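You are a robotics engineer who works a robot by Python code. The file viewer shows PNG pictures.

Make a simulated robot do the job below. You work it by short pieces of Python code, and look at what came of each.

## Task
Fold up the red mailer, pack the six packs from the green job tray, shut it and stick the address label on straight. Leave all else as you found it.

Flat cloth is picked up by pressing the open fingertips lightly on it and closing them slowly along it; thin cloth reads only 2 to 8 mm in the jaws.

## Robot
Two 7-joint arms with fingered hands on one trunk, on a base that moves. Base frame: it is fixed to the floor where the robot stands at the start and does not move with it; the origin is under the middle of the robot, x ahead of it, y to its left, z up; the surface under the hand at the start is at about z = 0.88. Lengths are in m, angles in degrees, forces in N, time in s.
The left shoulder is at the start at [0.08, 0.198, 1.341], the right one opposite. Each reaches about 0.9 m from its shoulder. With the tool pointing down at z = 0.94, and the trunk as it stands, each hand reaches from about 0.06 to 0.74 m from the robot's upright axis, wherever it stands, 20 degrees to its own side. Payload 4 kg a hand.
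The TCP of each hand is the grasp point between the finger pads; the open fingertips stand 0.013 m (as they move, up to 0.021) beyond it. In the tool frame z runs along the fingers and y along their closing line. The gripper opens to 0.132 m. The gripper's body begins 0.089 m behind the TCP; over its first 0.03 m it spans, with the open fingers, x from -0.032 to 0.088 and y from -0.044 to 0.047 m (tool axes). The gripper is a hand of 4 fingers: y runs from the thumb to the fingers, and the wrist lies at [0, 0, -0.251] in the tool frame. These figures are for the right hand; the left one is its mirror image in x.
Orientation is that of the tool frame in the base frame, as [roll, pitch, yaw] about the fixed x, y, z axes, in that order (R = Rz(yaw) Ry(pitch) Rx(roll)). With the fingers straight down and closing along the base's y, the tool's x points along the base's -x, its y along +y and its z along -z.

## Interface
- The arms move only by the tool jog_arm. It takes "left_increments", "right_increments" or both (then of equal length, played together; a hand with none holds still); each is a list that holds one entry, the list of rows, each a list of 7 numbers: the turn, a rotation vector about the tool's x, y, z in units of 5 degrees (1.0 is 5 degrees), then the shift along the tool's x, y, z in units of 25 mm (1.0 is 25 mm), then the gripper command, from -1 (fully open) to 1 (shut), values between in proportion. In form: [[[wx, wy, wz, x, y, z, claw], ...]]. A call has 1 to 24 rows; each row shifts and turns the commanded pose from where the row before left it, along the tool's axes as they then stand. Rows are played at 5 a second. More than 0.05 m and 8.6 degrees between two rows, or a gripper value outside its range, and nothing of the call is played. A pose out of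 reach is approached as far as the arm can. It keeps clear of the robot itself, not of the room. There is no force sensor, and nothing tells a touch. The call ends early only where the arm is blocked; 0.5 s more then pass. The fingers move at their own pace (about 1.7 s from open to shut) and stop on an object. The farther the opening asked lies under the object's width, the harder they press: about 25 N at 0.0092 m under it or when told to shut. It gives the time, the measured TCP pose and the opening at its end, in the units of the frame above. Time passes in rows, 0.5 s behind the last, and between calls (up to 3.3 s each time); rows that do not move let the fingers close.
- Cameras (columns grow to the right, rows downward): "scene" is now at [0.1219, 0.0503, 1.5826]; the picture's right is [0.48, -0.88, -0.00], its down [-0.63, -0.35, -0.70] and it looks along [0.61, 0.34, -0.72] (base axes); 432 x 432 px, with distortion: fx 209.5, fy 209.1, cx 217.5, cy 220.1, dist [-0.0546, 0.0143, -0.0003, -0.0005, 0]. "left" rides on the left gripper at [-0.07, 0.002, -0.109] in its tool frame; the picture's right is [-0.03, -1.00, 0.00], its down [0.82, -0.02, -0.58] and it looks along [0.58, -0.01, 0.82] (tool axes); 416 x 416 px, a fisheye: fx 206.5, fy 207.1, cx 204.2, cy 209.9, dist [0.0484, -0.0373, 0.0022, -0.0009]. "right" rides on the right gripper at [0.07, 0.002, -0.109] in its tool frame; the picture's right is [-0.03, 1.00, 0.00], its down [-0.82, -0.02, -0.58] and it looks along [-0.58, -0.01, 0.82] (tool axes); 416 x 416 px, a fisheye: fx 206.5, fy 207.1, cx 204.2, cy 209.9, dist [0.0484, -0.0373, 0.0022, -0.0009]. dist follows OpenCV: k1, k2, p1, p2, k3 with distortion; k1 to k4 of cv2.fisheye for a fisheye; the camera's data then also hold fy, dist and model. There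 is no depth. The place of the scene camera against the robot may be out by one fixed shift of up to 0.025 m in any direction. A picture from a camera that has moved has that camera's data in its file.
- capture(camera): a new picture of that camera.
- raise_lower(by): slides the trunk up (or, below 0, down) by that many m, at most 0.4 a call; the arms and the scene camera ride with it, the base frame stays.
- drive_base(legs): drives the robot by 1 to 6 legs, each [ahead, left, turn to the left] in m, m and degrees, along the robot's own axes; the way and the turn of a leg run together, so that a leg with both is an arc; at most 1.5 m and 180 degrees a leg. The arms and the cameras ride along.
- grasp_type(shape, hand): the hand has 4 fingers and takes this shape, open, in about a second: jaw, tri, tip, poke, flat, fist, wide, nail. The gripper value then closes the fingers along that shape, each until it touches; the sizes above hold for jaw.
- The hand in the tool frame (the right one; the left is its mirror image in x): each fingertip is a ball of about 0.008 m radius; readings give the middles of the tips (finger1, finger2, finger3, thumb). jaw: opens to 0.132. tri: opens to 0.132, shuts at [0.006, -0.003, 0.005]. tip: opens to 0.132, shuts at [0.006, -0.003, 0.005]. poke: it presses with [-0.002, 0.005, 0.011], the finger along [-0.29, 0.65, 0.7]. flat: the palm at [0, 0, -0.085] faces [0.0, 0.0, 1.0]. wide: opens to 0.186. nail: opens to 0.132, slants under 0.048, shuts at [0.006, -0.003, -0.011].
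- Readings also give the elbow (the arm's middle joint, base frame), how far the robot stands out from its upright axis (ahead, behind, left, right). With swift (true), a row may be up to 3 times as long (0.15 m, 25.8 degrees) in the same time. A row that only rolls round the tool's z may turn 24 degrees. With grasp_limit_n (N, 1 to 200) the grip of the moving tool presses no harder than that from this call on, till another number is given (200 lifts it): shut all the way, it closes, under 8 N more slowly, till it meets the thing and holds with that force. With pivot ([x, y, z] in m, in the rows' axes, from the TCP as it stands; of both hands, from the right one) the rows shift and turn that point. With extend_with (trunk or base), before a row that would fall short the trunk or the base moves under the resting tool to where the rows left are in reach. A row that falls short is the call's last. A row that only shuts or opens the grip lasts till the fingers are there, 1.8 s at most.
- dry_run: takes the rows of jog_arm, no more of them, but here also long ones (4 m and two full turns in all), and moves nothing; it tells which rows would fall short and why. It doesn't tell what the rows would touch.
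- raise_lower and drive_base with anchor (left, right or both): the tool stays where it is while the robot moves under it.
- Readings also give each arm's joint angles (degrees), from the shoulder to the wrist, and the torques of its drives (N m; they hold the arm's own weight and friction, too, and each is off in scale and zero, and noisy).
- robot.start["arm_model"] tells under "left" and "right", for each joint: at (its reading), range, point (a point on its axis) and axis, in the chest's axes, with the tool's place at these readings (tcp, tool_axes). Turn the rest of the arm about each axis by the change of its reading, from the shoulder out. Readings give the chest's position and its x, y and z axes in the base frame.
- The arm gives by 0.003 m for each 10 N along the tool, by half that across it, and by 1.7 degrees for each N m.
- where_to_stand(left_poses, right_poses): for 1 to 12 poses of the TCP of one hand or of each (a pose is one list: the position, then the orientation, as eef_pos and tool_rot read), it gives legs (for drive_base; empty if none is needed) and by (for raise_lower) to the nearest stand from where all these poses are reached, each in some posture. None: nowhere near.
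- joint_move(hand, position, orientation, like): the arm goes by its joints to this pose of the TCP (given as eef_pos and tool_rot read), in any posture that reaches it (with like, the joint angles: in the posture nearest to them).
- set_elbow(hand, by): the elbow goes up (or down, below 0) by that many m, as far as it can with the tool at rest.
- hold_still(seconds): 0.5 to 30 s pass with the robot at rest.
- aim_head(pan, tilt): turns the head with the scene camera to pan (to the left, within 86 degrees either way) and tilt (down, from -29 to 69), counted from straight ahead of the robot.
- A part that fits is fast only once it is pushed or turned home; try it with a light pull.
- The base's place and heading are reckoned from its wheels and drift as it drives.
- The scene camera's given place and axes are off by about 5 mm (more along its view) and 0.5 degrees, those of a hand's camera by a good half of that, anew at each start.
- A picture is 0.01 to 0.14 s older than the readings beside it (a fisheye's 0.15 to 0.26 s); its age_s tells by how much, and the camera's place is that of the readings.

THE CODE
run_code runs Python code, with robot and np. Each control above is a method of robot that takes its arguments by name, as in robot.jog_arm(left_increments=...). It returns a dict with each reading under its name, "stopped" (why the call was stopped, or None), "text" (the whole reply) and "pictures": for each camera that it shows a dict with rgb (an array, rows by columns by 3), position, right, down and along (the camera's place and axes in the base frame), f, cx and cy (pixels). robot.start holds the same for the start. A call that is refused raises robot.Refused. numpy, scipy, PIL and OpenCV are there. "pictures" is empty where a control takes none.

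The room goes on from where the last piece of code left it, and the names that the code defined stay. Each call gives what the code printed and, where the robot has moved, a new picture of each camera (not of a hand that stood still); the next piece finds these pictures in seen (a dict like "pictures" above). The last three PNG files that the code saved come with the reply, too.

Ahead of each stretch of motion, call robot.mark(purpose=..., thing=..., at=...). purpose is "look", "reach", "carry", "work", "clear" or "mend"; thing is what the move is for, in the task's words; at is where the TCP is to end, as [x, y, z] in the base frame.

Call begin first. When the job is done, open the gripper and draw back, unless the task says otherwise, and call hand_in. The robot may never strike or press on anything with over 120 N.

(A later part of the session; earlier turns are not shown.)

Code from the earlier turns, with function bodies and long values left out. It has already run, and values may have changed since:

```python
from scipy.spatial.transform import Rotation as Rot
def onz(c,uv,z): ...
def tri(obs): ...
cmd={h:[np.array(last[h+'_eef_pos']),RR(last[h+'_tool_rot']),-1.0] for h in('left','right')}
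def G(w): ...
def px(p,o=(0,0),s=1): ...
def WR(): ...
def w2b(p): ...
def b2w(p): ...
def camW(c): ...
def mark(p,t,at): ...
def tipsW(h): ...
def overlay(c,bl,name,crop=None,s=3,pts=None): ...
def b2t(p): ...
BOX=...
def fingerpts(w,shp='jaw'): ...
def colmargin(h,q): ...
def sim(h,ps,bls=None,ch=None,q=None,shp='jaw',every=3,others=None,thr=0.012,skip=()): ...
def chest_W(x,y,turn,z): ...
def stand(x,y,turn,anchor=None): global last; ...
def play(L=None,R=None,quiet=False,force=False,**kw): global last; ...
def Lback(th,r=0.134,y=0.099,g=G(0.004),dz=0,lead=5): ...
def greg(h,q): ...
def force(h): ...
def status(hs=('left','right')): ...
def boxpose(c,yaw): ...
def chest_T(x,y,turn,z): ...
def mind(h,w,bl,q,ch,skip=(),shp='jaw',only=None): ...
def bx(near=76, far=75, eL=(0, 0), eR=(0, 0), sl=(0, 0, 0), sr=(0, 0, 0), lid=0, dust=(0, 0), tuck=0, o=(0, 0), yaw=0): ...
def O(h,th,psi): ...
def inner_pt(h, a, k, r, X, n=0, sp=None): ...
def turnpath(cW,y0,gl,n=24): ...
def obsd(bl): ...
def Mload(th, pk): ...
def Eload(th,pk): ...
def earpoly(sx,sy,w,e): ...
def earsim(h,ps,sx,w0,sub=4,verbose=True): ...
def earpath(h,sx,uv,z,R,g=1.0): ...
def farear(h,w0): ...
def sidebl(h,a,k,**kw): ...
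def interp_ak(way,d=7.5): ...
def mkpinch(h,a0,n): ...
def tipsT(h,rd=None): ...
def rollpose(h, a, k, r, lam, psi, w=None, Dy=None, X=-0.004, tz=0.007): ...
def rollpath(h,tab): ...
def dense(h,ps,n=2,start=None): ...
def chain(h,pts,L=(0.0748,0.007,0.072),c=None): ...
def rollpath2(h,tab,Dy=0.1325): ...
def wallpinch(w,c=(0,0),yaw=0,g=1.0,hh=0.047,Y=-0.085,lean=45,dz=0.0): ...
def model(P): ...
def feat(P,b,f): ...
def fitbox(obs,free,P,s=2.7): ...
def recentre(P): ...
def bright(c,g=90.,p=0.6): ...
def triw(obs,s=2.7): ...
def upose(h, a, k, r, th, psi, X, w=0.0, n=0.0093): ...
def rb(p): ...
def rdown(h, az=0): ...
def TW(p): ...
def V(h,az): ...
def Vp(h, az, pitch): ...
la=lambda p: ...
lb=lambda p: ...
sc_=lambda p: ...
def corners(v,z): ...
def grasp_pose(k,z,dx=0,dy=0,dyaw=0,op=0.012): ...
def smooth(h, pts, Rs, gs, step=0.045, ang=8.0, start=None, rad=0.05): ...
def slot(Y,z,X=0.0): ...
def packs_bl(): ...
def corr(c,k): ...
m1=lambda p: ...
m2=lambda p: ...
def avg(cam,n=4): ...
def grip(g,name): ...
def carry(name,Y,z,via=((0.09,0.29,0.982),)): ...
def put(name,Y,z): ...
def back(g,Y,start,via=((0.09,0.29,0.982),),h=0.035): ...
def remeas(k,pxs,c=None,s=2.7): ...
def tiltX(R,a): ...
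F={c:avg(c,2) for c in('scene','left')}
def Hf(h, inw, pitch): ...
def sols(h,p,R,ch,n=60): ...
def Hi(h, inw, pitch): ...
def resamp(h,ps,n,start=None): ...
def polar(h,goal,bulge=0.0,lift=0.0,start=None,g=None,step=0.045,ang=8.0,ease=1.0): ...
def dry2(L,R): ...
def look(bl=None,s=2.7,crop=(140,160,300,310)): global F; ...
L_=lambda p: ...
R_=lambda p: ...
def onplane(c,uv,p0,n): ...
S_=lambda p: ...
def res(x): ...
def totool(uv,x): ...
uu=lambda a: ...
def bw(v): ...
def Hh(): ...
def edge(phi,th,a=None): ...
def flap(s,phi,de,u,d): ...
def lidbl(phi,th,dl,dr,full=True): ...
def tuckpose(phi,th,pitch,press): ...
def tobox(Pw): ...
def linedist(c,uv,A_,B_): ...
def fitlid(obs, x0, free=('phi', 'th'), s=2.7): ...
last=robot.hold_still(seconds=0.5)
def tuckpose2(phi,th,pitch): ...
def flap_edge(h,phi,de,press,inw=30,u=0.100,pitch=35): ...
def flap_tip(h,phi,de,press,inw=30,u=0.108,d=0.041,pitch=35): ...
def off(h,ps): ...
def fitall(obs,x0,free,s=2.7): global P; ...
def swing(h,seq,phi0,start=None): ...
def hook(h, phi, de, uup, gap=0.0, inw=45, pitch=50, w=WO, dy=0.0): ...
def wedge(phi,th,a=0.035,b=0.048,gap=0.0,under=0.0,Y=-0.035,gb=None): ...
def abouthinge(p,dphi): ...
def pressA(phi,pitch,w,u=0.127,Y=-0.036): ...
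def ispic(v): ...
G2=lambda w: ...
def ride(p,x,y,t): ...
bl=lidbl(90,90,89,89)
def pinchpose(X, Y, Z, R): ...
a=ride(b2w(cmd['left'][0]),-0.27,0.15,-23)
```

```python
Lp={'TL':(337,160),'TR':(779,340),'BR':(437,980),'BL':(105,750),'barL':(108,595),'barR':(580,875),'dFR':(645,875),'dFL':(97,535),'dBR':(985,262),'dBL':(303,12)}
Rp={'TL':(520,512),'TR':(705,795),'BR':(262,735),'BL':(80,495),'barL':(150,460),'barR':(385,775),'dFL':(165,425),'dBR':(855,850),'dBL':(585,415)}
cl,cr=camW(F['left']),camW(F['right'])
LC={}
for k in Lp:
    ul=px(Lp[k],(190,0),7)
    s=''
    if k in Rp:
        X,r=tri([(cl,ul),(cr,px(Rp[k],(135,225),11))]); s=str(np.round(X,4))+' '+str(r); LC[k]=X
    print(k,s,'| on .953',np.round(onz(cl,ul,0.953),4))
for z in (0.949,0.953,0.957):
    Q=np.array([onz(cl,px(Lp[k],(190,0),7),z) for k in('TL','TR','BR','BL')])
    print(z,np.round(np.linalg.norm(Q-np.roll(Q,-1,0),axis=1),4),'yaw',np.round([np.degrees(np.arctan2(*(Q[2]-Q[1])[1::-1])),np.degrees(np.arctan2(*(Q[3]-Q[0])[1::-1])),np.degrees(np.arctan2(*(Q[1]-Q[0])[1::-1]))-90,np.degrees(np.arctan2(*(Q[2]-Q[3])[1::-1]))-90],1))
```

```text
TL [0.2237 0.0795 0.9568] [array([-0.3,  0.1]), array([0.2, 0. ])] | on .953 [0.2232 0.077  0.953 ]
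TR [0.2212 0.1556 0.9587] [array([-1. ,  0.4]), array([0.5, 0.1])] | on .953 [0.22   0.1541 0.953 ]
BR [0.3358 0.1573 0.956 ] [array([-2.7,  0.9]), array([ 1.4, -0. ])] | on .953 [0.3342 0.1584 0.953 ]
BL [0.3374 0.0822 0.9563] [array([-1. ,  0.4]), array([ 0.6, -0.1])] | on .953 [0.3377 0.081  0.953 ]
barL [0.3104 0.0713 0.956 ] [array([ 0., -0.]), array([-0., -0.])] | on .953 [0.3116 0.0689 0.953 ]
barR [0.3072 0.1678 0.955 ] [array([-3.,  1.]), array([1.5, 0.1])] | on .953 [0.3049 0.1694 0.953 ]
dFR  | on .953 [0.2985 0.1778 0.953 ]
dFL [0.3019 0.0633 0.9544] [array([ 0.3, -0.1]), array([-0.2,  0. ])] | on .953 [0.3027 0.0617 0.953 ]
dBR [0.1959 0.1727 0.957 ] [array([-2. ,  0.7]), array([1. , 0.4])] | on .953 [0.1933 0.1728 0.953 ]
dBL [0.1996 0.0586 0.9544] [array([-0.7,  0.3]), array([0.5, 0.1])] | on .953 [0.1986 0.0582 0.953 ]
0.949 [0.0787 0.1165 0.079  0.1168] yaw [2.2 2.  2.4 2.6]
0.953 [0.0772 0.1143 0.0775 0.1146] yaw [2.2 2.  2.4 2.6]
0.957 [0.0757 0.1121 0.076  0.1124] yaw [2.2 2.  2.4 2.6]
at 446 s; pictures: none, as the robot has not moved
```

```python
for uv in [(1025,160),(900,350),(805,480),(737,570)]:
    print(np.round(onz(cl,px(uv,s=2.7),0.91),3))
print(BOX, np.round(b2t(w2b([0,0,0])),4), np.round(b2t(w2b([1,0,0])),4))
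print(fingerpts(0.024,'jaw'),fingerpts(0.0,'jaw'))
for pit in (6,8,10):
    Rg=Hi('left',90-2.2,pit); pg=pinchpose(0.3265,0.12,0.956,Rg); zt=WR().inv().apply(Rg.apply([0,0,1]))
    ps=smooth('left',[b2w(pg)-zt*0.075+[0,0,0.012],b2w(pg)-zt*0.045,b2w(pg)],[Rg,Rg,Rg],[G(0.024),None,None],rad=0.03,step=0.03)
    print(pit,np.round(zt,3),np.round(b2w(pg),4))
    sim('left',ps,None,every=100,skip=('disp',))
```

```text
[0.171 0.217 0.91 ]
[0.275 0.219 0.91 ]
[0.353 0.223 0.91 ]
[0.42  0.228 0.91 ]
{'table': ((-0.131, 0.5), (-0.49, 0.57), (0.85, 0.8788)), 'disp': ((0.208, 0.325), (0.095, 0.22), (0.87, 0.955)), 'tray': ((0.1, 0.47), (0.262, 0.575), (0.87, 0.915))} [0.005 0.04  0.   ] [1.005 0.04  0.   ]
[array([ 0.025, -0.092,  0.012,  0.   ]), array([ 0.03028 , -0.07748 ,  0.011835,  0.      ]), array([ 0.03556, -0.06296,  0.01167,  0.     ]), array([ 0.041 , -0.048 ,  0.0115,  1.    ]), array([ 0.03734, -0.03777,  0.01117,  1.     ]), array([ 0.03368, -0.02754,  0.01084,  1.     ]), array([ 0.02990909, -0.017     ,  0.0105    ,  2.        ]), array([ 0.02663909, -0.00974   ,  0.00984   ,  2.        ]), array([ 0.02336909, -0.00248   ,  0.00918   ,  2.        ]), array([0.02  , 0.005 , 0.0085, 3.    ])] [array([ 0.025, -0.092,  0.012,  0.   ]), array([ 0.02896 , -0.07748 ,  0.011835,  0.      ]), array([ 0.03292, -0.06296,  0.01167,  0.     ]), array([ 0.037 , -0.048 ,  0.0115,  1.    ]), array([ 0.03172, -0.03777,  0.01117,  1.     ]), array([ 0.02644, -0.02754,  0.01084,  1.     ]), array([ 0.021 , -0.017 ,  0.0105,  2.    ]), array([ 0.01671, -0.00974,  0.00984,  2.     ]), array([ 0.01242, -0.00248,  0.00918,  2.     ]), array([0.008 , 0.005 , 0.0085, 3.    ])]
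6 [ 0.038 -0.994 -0.105] [0.3443 0.1257 0.9565]
l 0 [0.329 0.199 1.061] [  34  -20   78   52   89 -121  -27]   
l 6 [0.342 0.182 0.967] [  39   19   31   18  123 -126  -69]   mid-tray 5
l 7 [0.343 0.154 0.96 ] [  36   18   30   19  122 -121  -72]   prox-tray 4
l 8 [0.344 0.126 0.957] [  33   17   30   21  120 -116  -74]   body-tray 4
8 [ 0.038 -0.99  -0.139] [0.3443 0.1256 0.9567]
l 0 [0.329 0.199 1.061] [  34  -20   78   52   89 -121  -27]   
l 6 [0.342 0.18  0.969] [  39   16   34   20  121 -125  -68]   mid-tray 8
l 7 [0.343 0.153 0.961] [  36   16   33   21  120 -120  -71]   mid-tray 7
l 8 [0.344 0.126 0.957] [  32   15   33   22  118 -115  -73]   body-tray 8
10 [ 0.038 -0.984 -0.174] [0.3443 0.1256 0.9569]
l 0 [0.329 0.199 1.061] [  34  -20   78   52   88 -122  -26]   
l 6 [0.342 0.178 0.97 ] [  39   14   37   21  119 -124  -67]   mid-tray 11
l 7 [0.343 0.152 0.962] [  36   14   36   22  118 -119  -69]   mid-tray 9
l 8 [0.344 0.126 0.957] [  32   13   35   24  116 -115  -71]
at 446 s; pictures: none, as the robot has not moved
```

```python
Rg=Hi('left',90-2.2,10); pg=b2w(pinchpose(0.3265,0.12,0.956,Rg)); zt=WR().inv().apply(Rg.apply([0,0,1]))
ps=smooth('left',[pg-zt*0.08+[0,0,0.012],pg-zt*0.056],[Rg,Rg],[G(0.024),None],rad=0.03,step=0.025,ang=7)
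mark('reach','address label',pg)
play(ps,None)
look(None,crop=(110,200,230,320))
lab=np.array([[0.2237,0.0795,0.956],[0.221,0.155,0.956],[0.335,0.158,0.956],[0.3374,0.082,0.956]])
overlay(F['left'],{'l':lab},'a.png',None,2.7,pts=tipsW('left'))
print(np.round(tipsW('left'),4))
```

```text
left W [0.3408 0.1802 0.9665] err [-1.4 -0.6 -0.1] rot [ 0.5  0.  -0.1] w 0.024 q [  39   14   37   22  119 -124  -66] pushes [ 0.6  0.3 -0.5]
t 448.1 chestW [-0.273  0.146  1.378] stopped None
[[0.323  0.1706 0.9852]
 [0.359  0.1723 0.9851]
 [0.3588 0.1796 0.9459]
 [0.3224 0.1783 0.9455]]
at 448 s; pictures: scene, left, b.png, c.png, a.png
```

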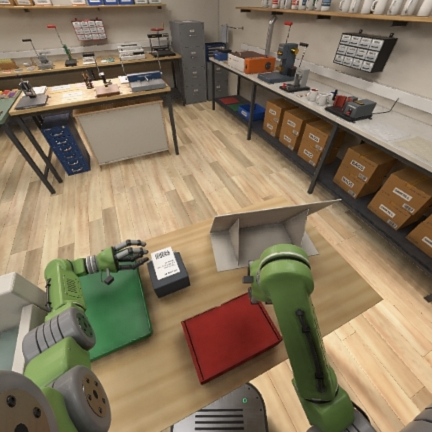

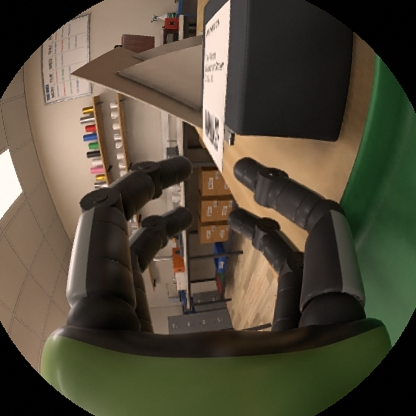

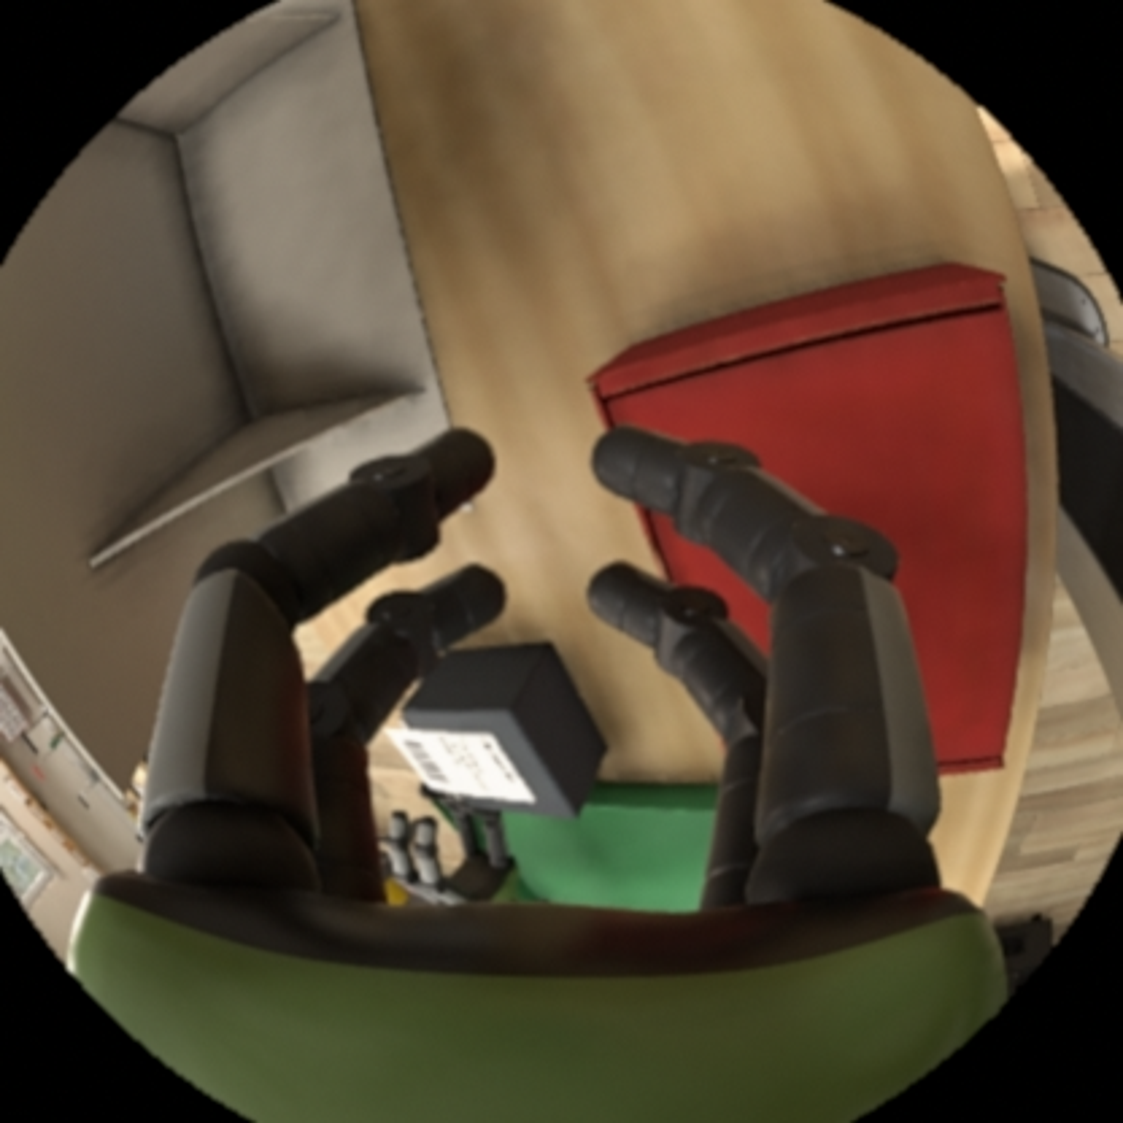

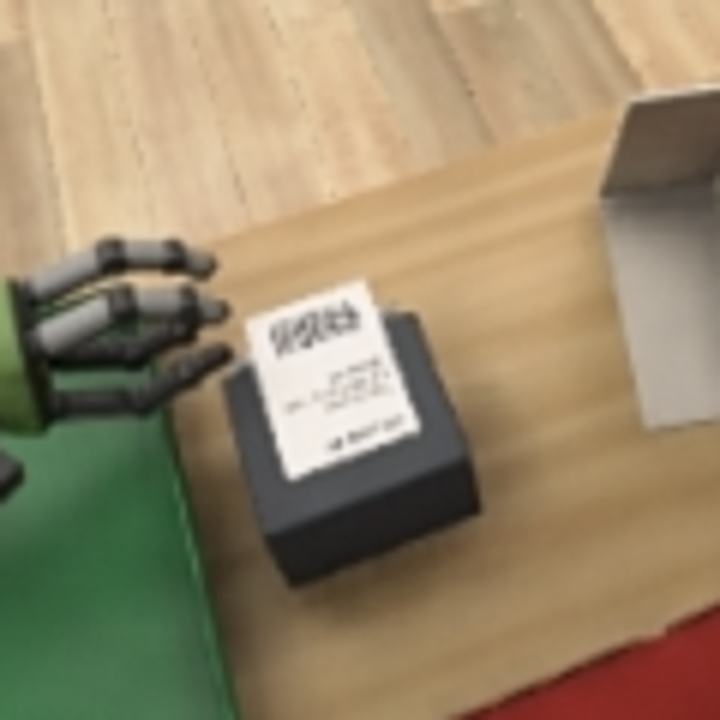

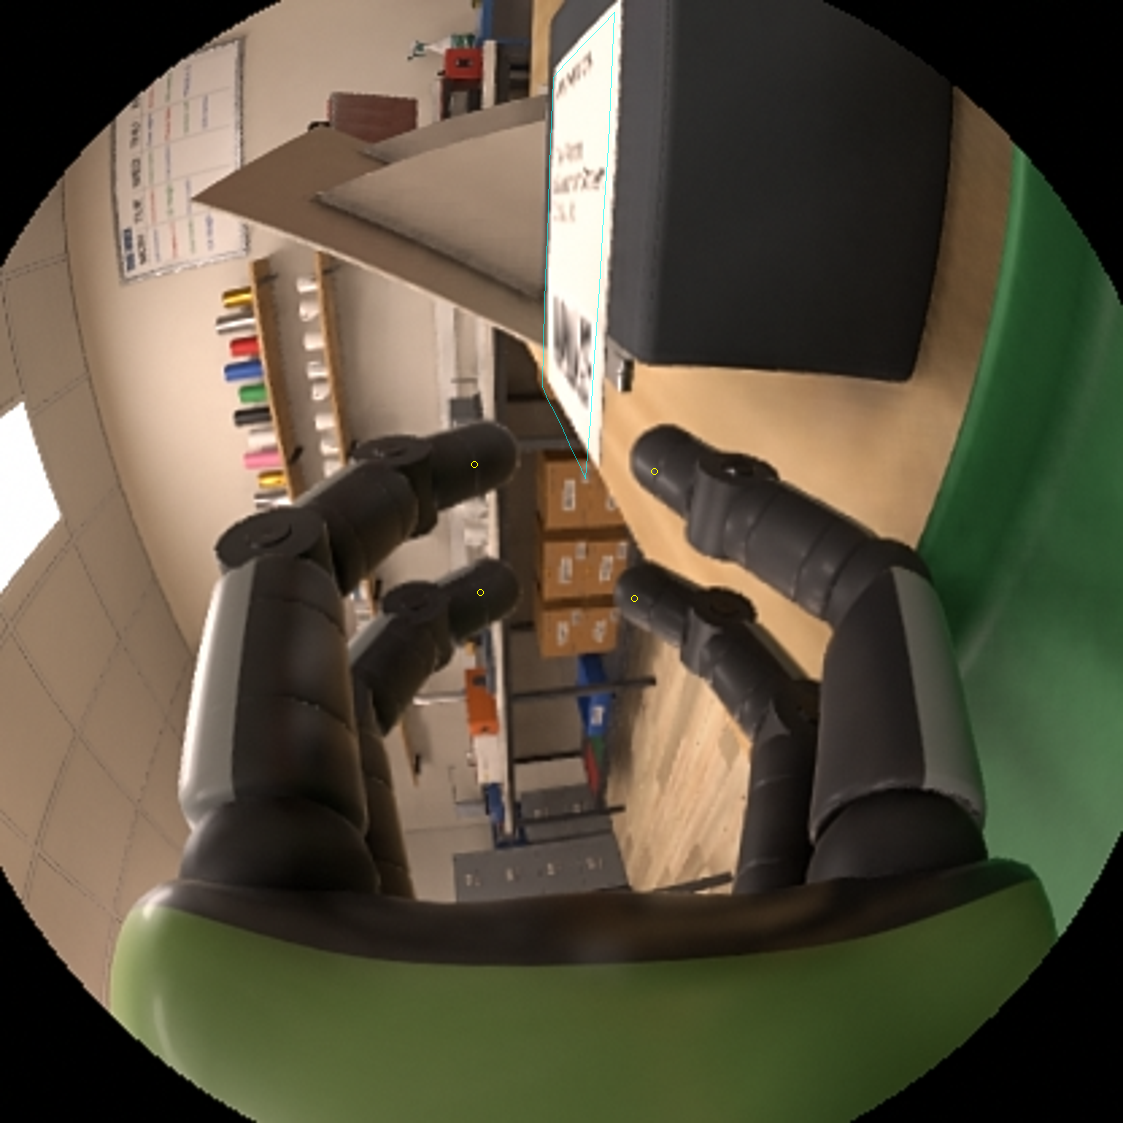

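```python
pg2=pg+[0.0013,0,-0.0003]
ps=smooth('left',[pg2-zt*0.043+[0,0,-0.003],pg2],[Rg,Rg],[None,None],rad=0.01,step=0.015)
ps+=[[ps[-1][0],Rg,1.0]]
mark('reach','address label',pg2)
play(ps,None,grasp_limit_n=15)
look(None,crop=(110,200,230,320))
overlay(F['left'],{'l':lab},'a.png',None,2.7,pts=tipsW('left'))
overlay(F['right'],None,'b.png',(125,225,235,335),9)
print(np.round(tipsW('left'),4))
```

```text
left W [0.3444 0.1252 0.957 ] err [-1.2 -0.4  0.4] rot [ 0.1 -0.4 -0.1] w 0.0002 q [  32   12   36   25  116 -115  -71] pushes [-0.6  2.  -0. ]
t 450.8 chestW [-0.275  0.145  1.378] stopped None
[[0.3259 0.1191 0.9622]
 [0.3633 0.1193 0.961 ]
 [0.3629 0.1216 0.951 ]
 [0.3256 0.1215 0.9506]]
at 451 s; pictures: scene, left, c.png, a.png, b.png
```

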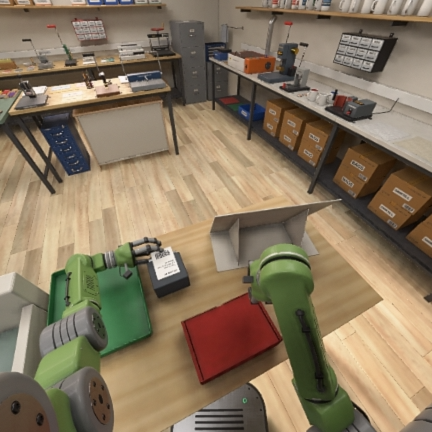

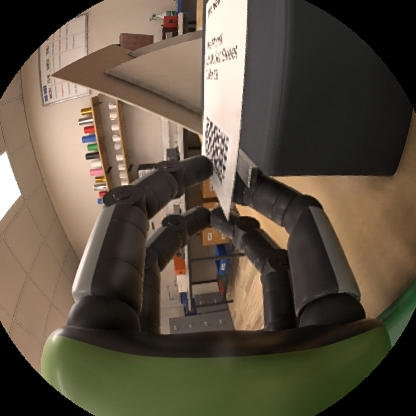

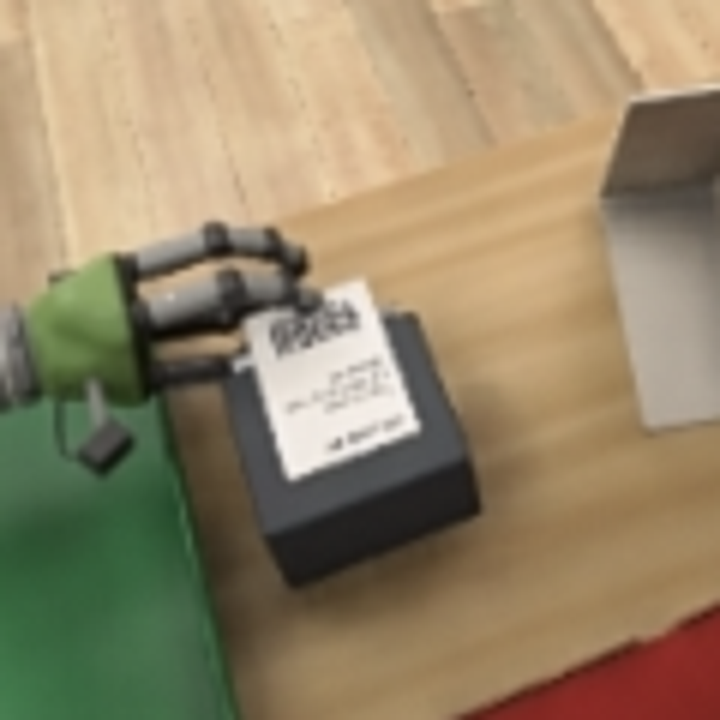

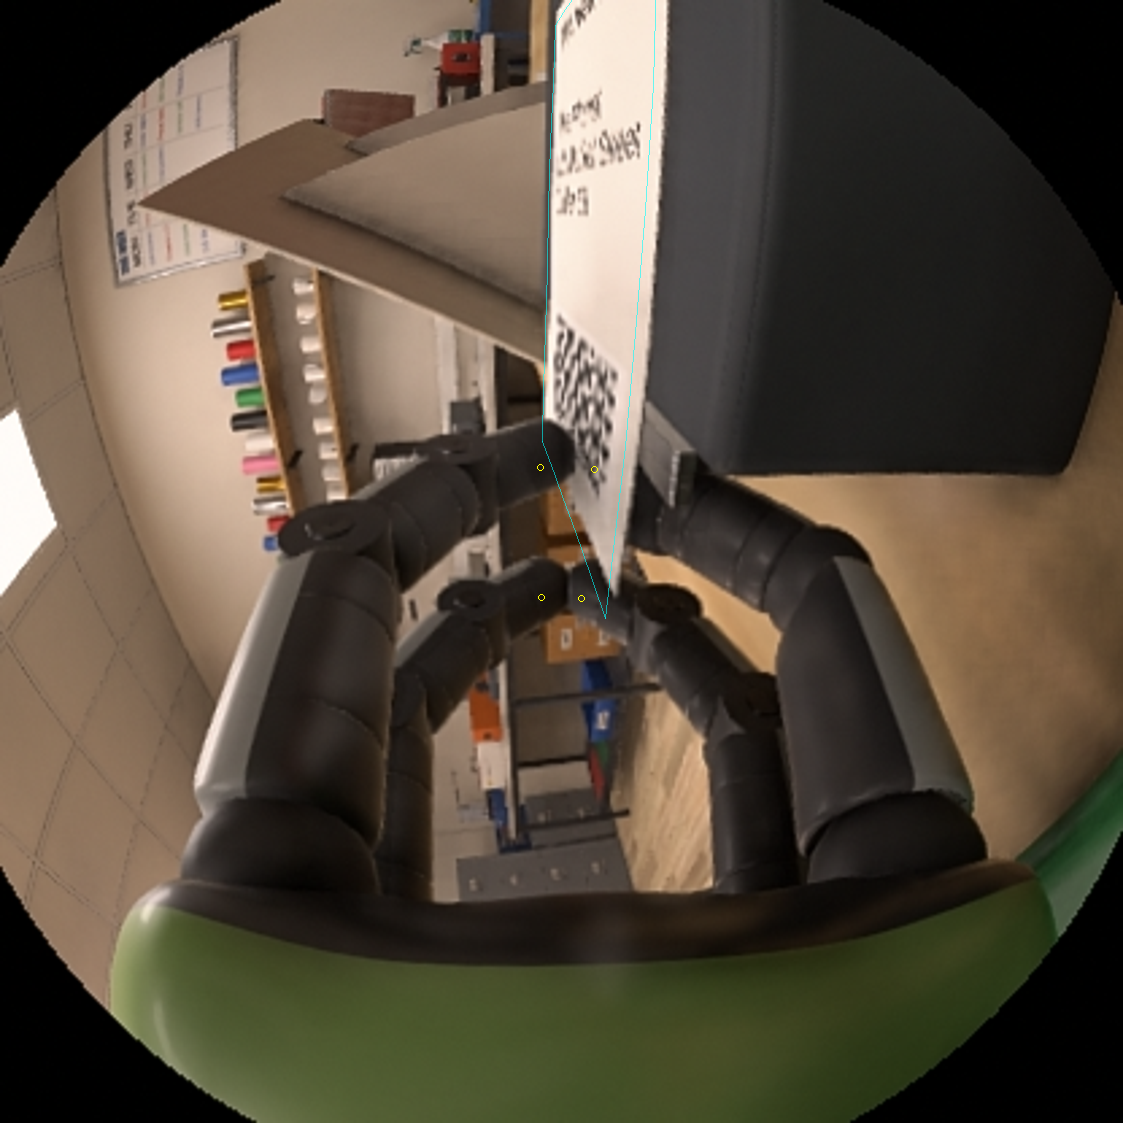

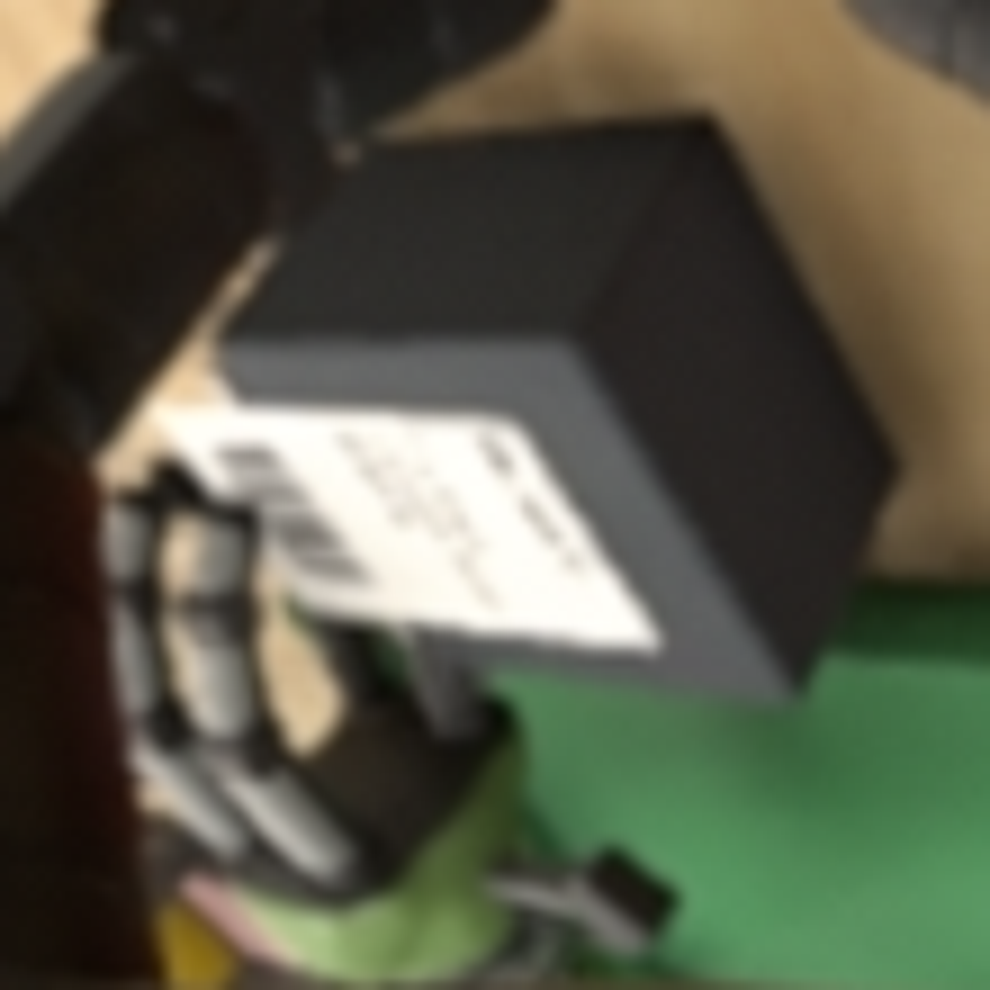

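```python
p=b2w(cmd['left'][0]); tg=p+[-0.004,0,0.022]
ps=smooth('left',[tg],[Rg],[None],step=0.0056)
mark('work','address label',tg)
play(ps,None)
look(None,crop=(110,200,230,320))
overlay(F['left'],{'l':lab},'a.png',None,2.7,pts=tipsW('left'))
overlay(F['right'],None,'b.png',(125,225,235,335),9)
print(np.round(tipsW('left'),4))
```

```text
left W [0.3402 0.1258 0.9796] err [-1.4  0.2  1. ] rot [ 0.2 -0.4  0.1] w 0.0002 q [  32    7   42   28  117 -116  -66] pushes [-0.7  0.6  0.5]
t 452.0 chestW [-0.275  0.145  1.378] stopped None
[[0.3217 0.1196 0.9848]
 [0.3584 0.122  0.9834]
 [0.3587 0.1223 0.9736]
 [0.3214 0.1221 0.9731]]
at 452 s; pictures: scene, left, c.png, a.png, b.png
```

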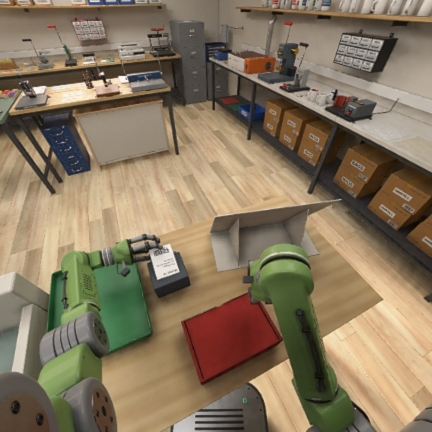

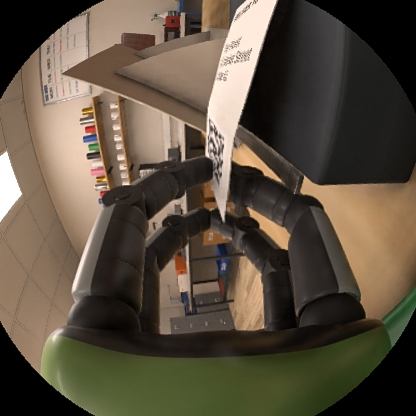

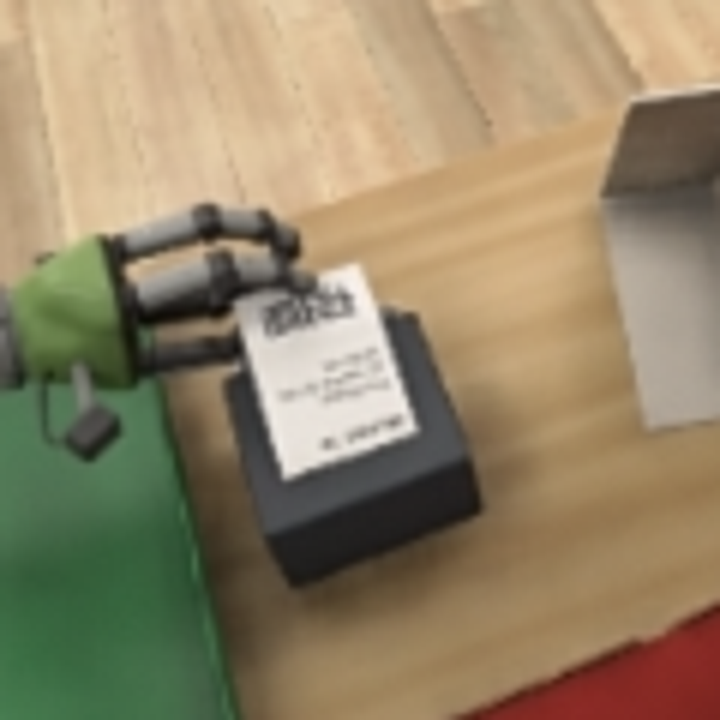

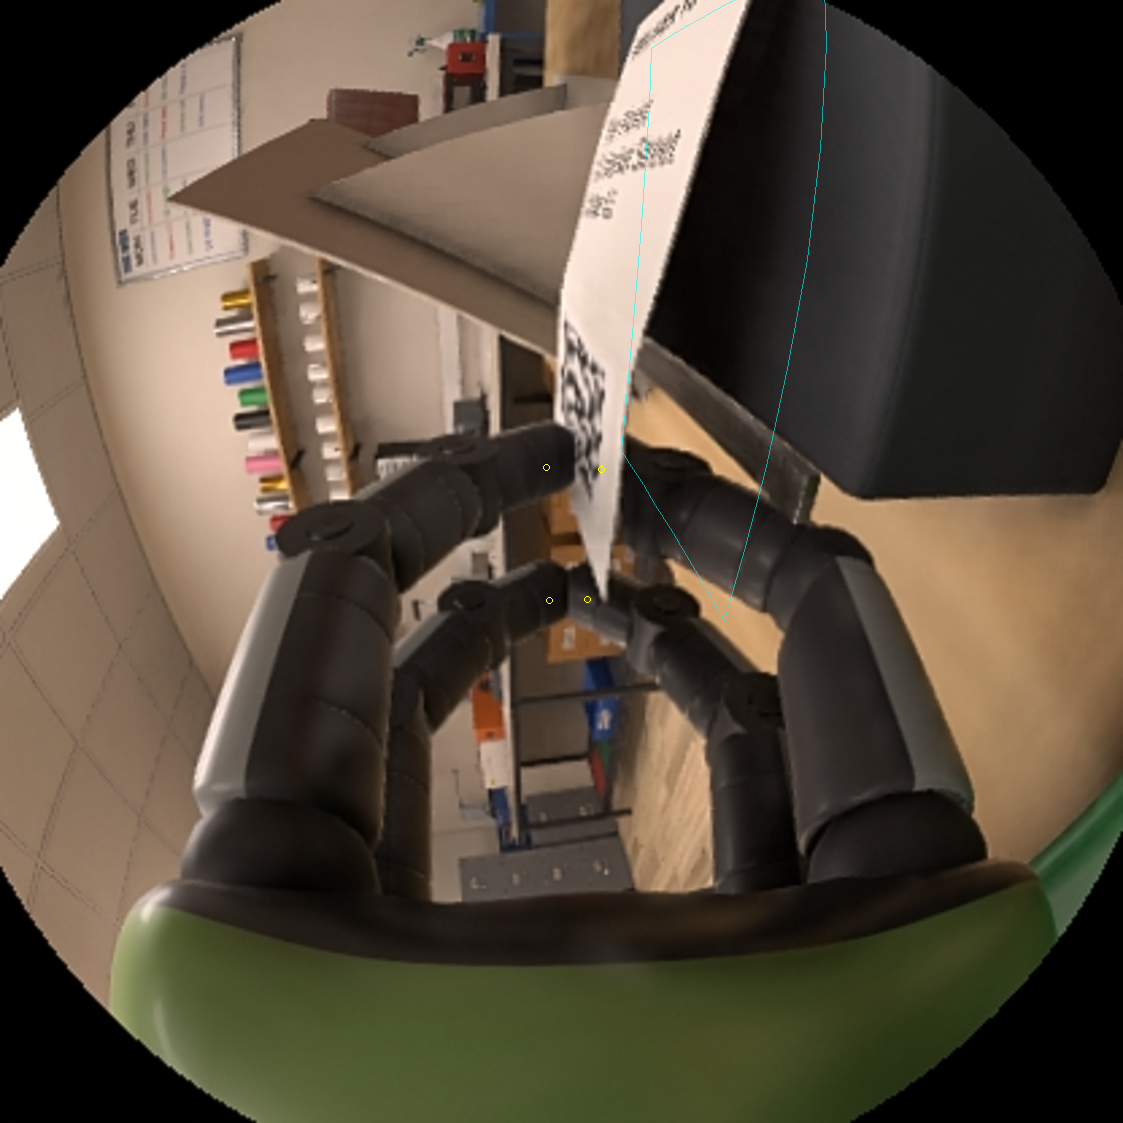

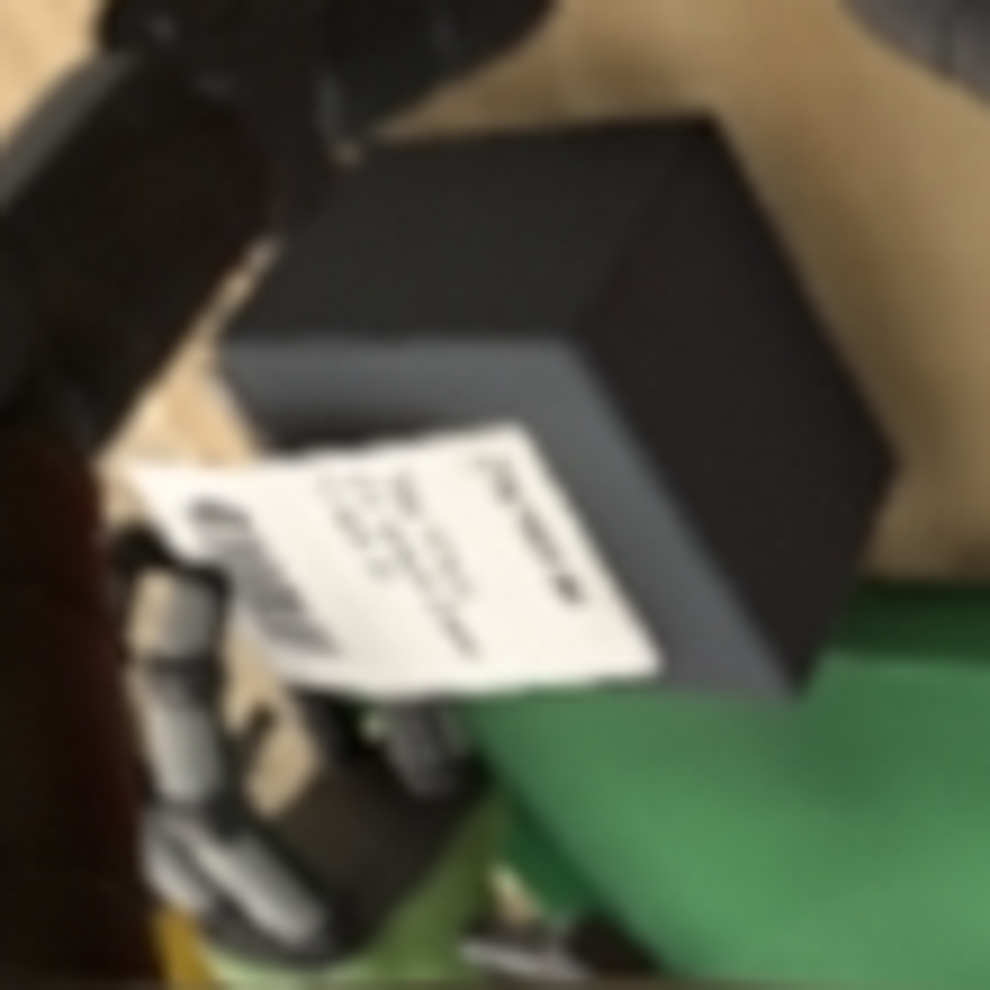

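```python
p=b2w(cmd['left'][0]); tg=p+[-0.015,0,0.075]
ps=smooth('left',[p+[-0.003,0,0.016]],[Rg],[None],step=0.0085)
ps+=smooth('left',[tg],[Rg],[None],step=0.016,start=ps[-1])
mark('carry','address label',tg)
play(ps,None)
look(None,crop=(110,200,230,320))
overlay(F['right'],None,'b.png',(125,225,235,335),9)
print(np.round(tipsW('left'),4))
```

```text
left W [0.3261 0.1243 1.0547] err [-0.5 -1.3  1.1] rot [ 0.  -0.3  0.3] w 0.0002 q [  33   -5   57   38  121 -120  -51] pushes [-0.  -0.1  0.2]
t 453.7 chestW [-0.273  0.146  1.379] stopped None
[[0.3077 0.1181 1.0599]
 [0.3443 0.1206 1.0585]
 [0.3446 0.1208 1.0487]
 [0.3073 0.1205 1.0483]]
at 454 s; pictures: scene, left, a.png, c.png, b.png
```

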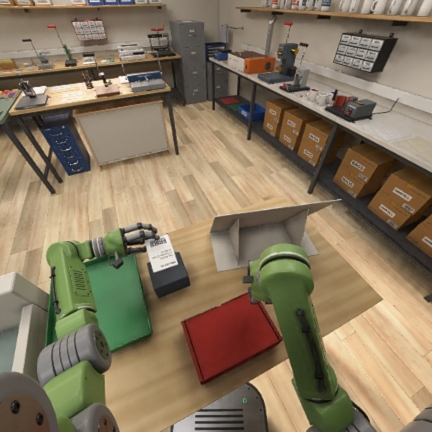

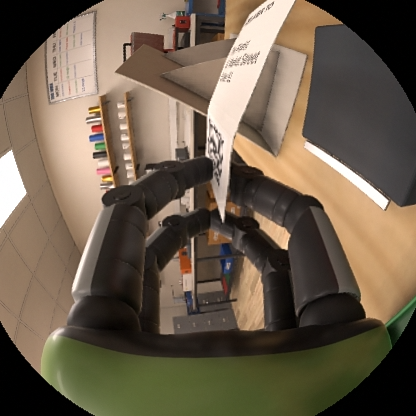

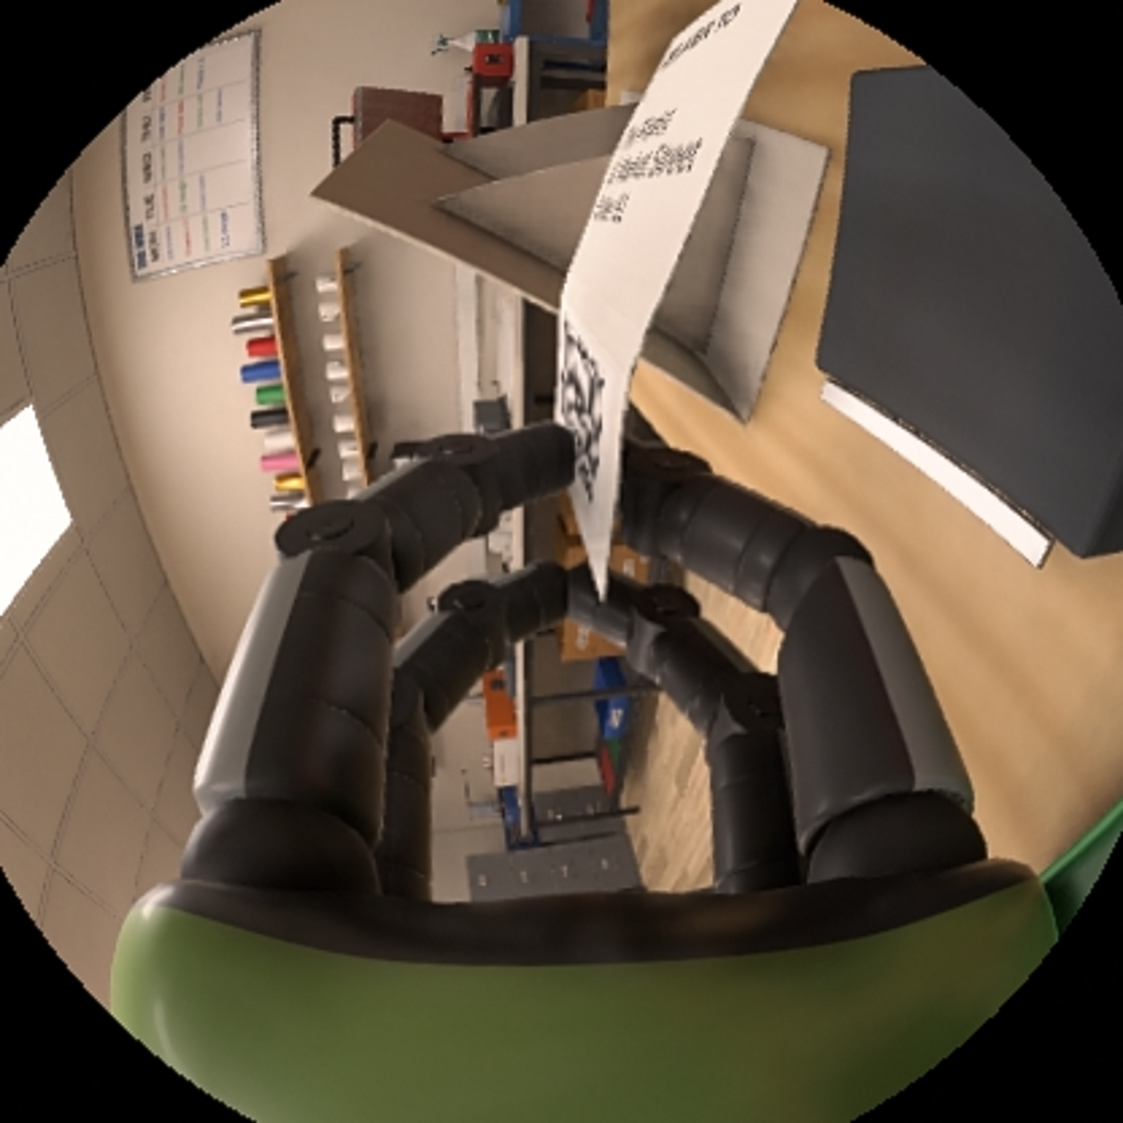

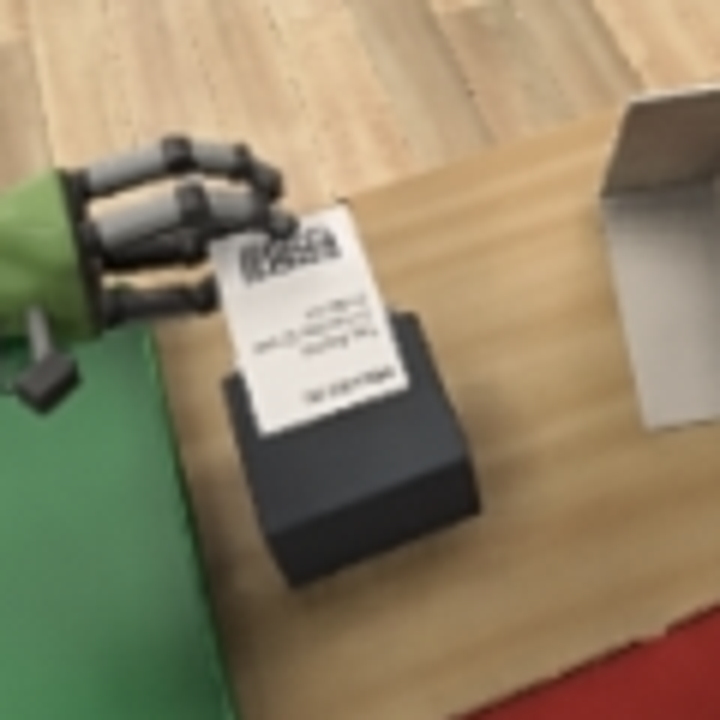

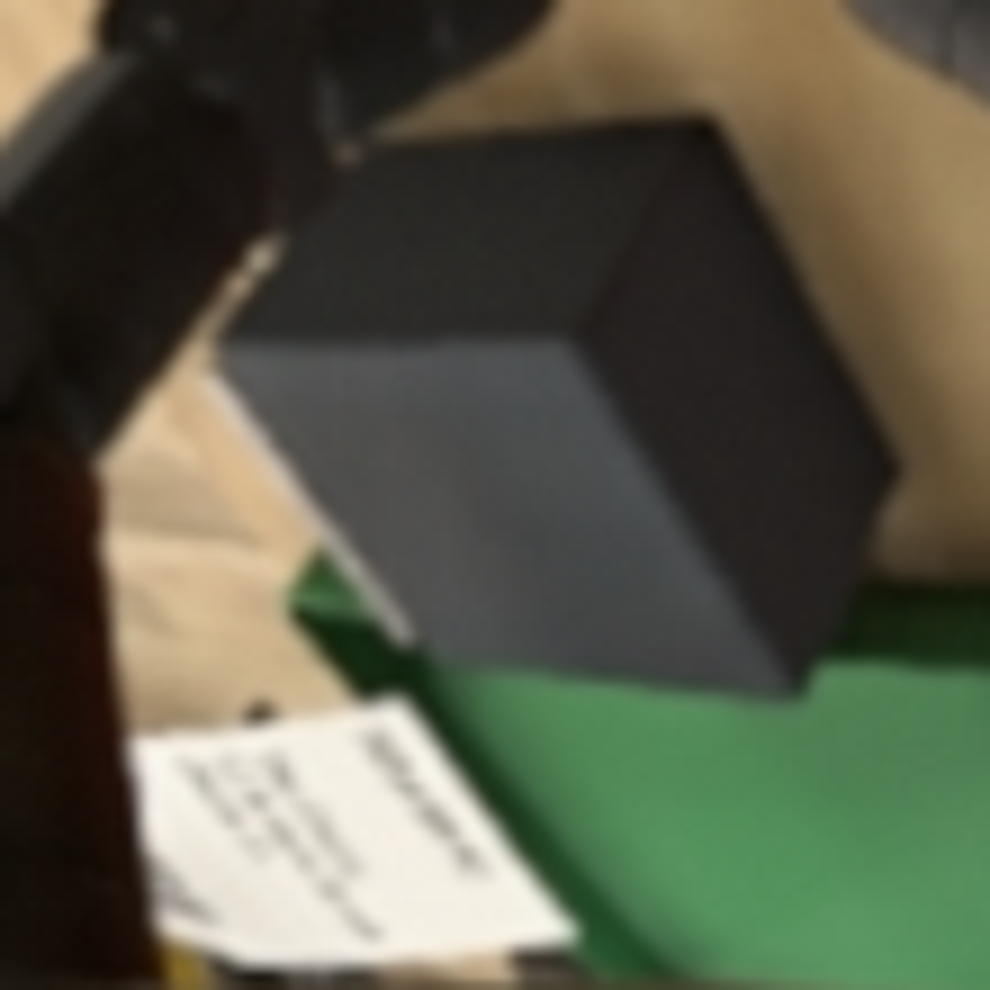

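```python
for (sx,sy,st_) in [(-0.50,0.04,-20),(-0.50,0.0,-15),(-0.52,0.05,-23),(-0.49,-0.02,-10)]:
    ch=chest_W(sx,sy,st_,1.379); dR=Rot.from_euler('z',st_+23,degrees=True)
    c=b2w(last['chest position'])
    def rd(h): 
        p=b2w(cmd[h][0]); return np.r_[dR.apply([p[0]-c[0],p[1]-c[1],0])[:2]+[sx,sy],p[2]]
    a=rd('left'); b=rd('right'); print('==',sx,sy,st_,np.round(a,3),np.round(b,3))
    Rp_=Hi('left',90,14); pp=b2w(pinchpose(0.034,0.019,0.992,Rp_))
    ps=smooth('left',[pp,pp+[0.03,0.02,0.005],pp+[0.03,0.15,0.08]],[Rp_,Rp_,Hi('left',75,25)],[None]*3,start=[w2b(a),dR*cmd['left'][1],1.0],rad=0.005,step=0.02)
    sim('left',ps,None,ch,every=5,skip=('disp',))
    Rr=Hf('right',0,75)
    ps=smooth('right',[(-0.058,0.019,1.0),(-0.058,0.019,0.965),(0.04,0.019,0.965)],[Rr,Rr,Rr],[None]*3,start=[w2b(b),dR*cmd['right'][1],1.0],rad=0.005,step=0.03)
    sim('right',ps,None,ch,every=4)
```

```text
== -0.5 0.04 -20 [0.1   0.051 1.054] [-0.167 -0.192  1.059]
l 0 [0.089 0.044 1.04 ] [  32   -5   56   37  120 -121  -52]   
l 5 [0.081 0.044 0.998] [  31    0   50   33  117 -123  -57]   
l 10 [0.082 0.125 1.045] [  41  -10   65   40  116 -129  -43]   
l 13 [0.082 0.174 1.073] [  47  -13   71   42  116 -133  -36]   
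r 0 [-0.155 -0.167  1.052] [ -28  -36   62  106   50 -148 -100]   
r 4 [-0.103 -0.068  1.024] [ -40  -21   58   89   48 -144  -99]   
r 8 [-0.058  0.019  0.984] [ -47   -3   46   75   42 -133 -107]   
r 12 [0.04  0.019 0.965] [ -42   19   31   59   34 -117 -120]   
== -0.5 0.0 -15 [0.097 0.063 1.054] [-0.148 -0.202  1.059]
l 0 [0.087 0.054 1.04 ] [  32   -4   55   36  121 -122  -52]   
l 5 [0.08  0.042 0.998] [  29    6   47   29  119 -127  -57]   
l 10 [0.082 0.124 1.045] [  39   -3   61   35  118 -133  -43]   
l 13 [0.082 0.174 1.073] [  44   -5   68   37  118 -136  -37]   
r 0 [-0.138 -0.176  1.052] [ -28  -36   63  106   50 -148  -99]   
r 4 [-0.095 -0.072  1.024] [ -41  -21   59   88   47 -144  -96]   
r 8 [-0.058  0.019  0.984] [ -48   -2   47   74   41 -133 -101]   
r 12 [0.04  0.019 0.965] [ -42   19   32   58   33 -118 -115]   
== -0.52 0.05 -23 [0.08  0.029 1.054] [-0.2   -0.199  1.059]
l 0 [0.072 0.028 1.036] [  33   -4   55   37  119 -120  -53]   
l 5 [0.082 0.058 1.006] [  36    1   51   32  116 -123  -55]   
l 10 [0.082 0.141 1.054] [  45   -8   65   40  115 -129  -42]   
l 12 [0.082 0.174 1.073] [  49  -10   69   41  115 -132  -37]   
r 0 [-0.185 -0.176  1.053] [ -28  -36   62  106   50 -148 -100]   
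r 4 [-0.125 -0.083  1.028] [ -40  -20   58   89   48 -144 -100]   
r 8 [-0.064  0.009  1.003] [ -47    1   46   73   43 -135 -108]   
r 12 [0.012 0.019 0.965] [ -44   19   31   59   34 -117 -121]   
r 13 [0.04  0.019 0.965] [ -43   27   26   53   32 -113 -124]   
== -0.49 -0.02 -10 [0.099 0.095 1.054] [-0.122 -0.19   1.059]
l 0 [0.09  0.082 1.043] [  31   -3   55   36  121 -122  -52]   
l 5 [0.064 0.032 0.995] [  25    3   49   30  119 -128  -56]   
l 10 [0.082 0.108 1.035] [  33    1   57   32  119 -133  -46]   
l 14 [0.082 0.174 1.073] [  40   -3   66   35  118 -137  -37]   
r 0 [-0.114 -0.163  1.051] [ -28  -36   63  105   50 -148  -99]   
r 4 [-0.08  -0.053  1.02 ] [ -42  -20   59   87   46 -144  -93]   
r 8 [-0.049  0.019  0.965] [ -47   -4   45   75   38 -130 -100]   
r 11 [0.04  0.019 0.965] [ -40   14   35   61   34 -120 -110]
at 454 s; pictures: none, as the robot has not moved
```

```python
mark('carry','address label',(0.09,0.045,1.054))
stand(-0.51,0.005,-17)
look(bl,crop=(100,200,260,350))
```

```text
[-0.173 -0.214  5.5  ] head pan, tilt: [0.0, 47.9]
left W [0.0895 0.0364 1.0554] err [0. 0. 0.] rot [0. 0. 0.] w 0.0002 q [  33   -5   57   38  121 -120  -51] pushes [ 0.8 -0.7  0. ]
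right W [-0.1685 -0.2134  1.0598] err [0. 0. 0.] rot [0. 0. 0.] w 0.0207 q [ -24  -40   63  111   51 -149 -101] pushes [ 4.7 -1.1 -4. ]
t 456.1 chestW [-0.508  0.002  1.379] stopped None
at 456 s; pictures: scene, right, left, a.png, b.png, c.png
```

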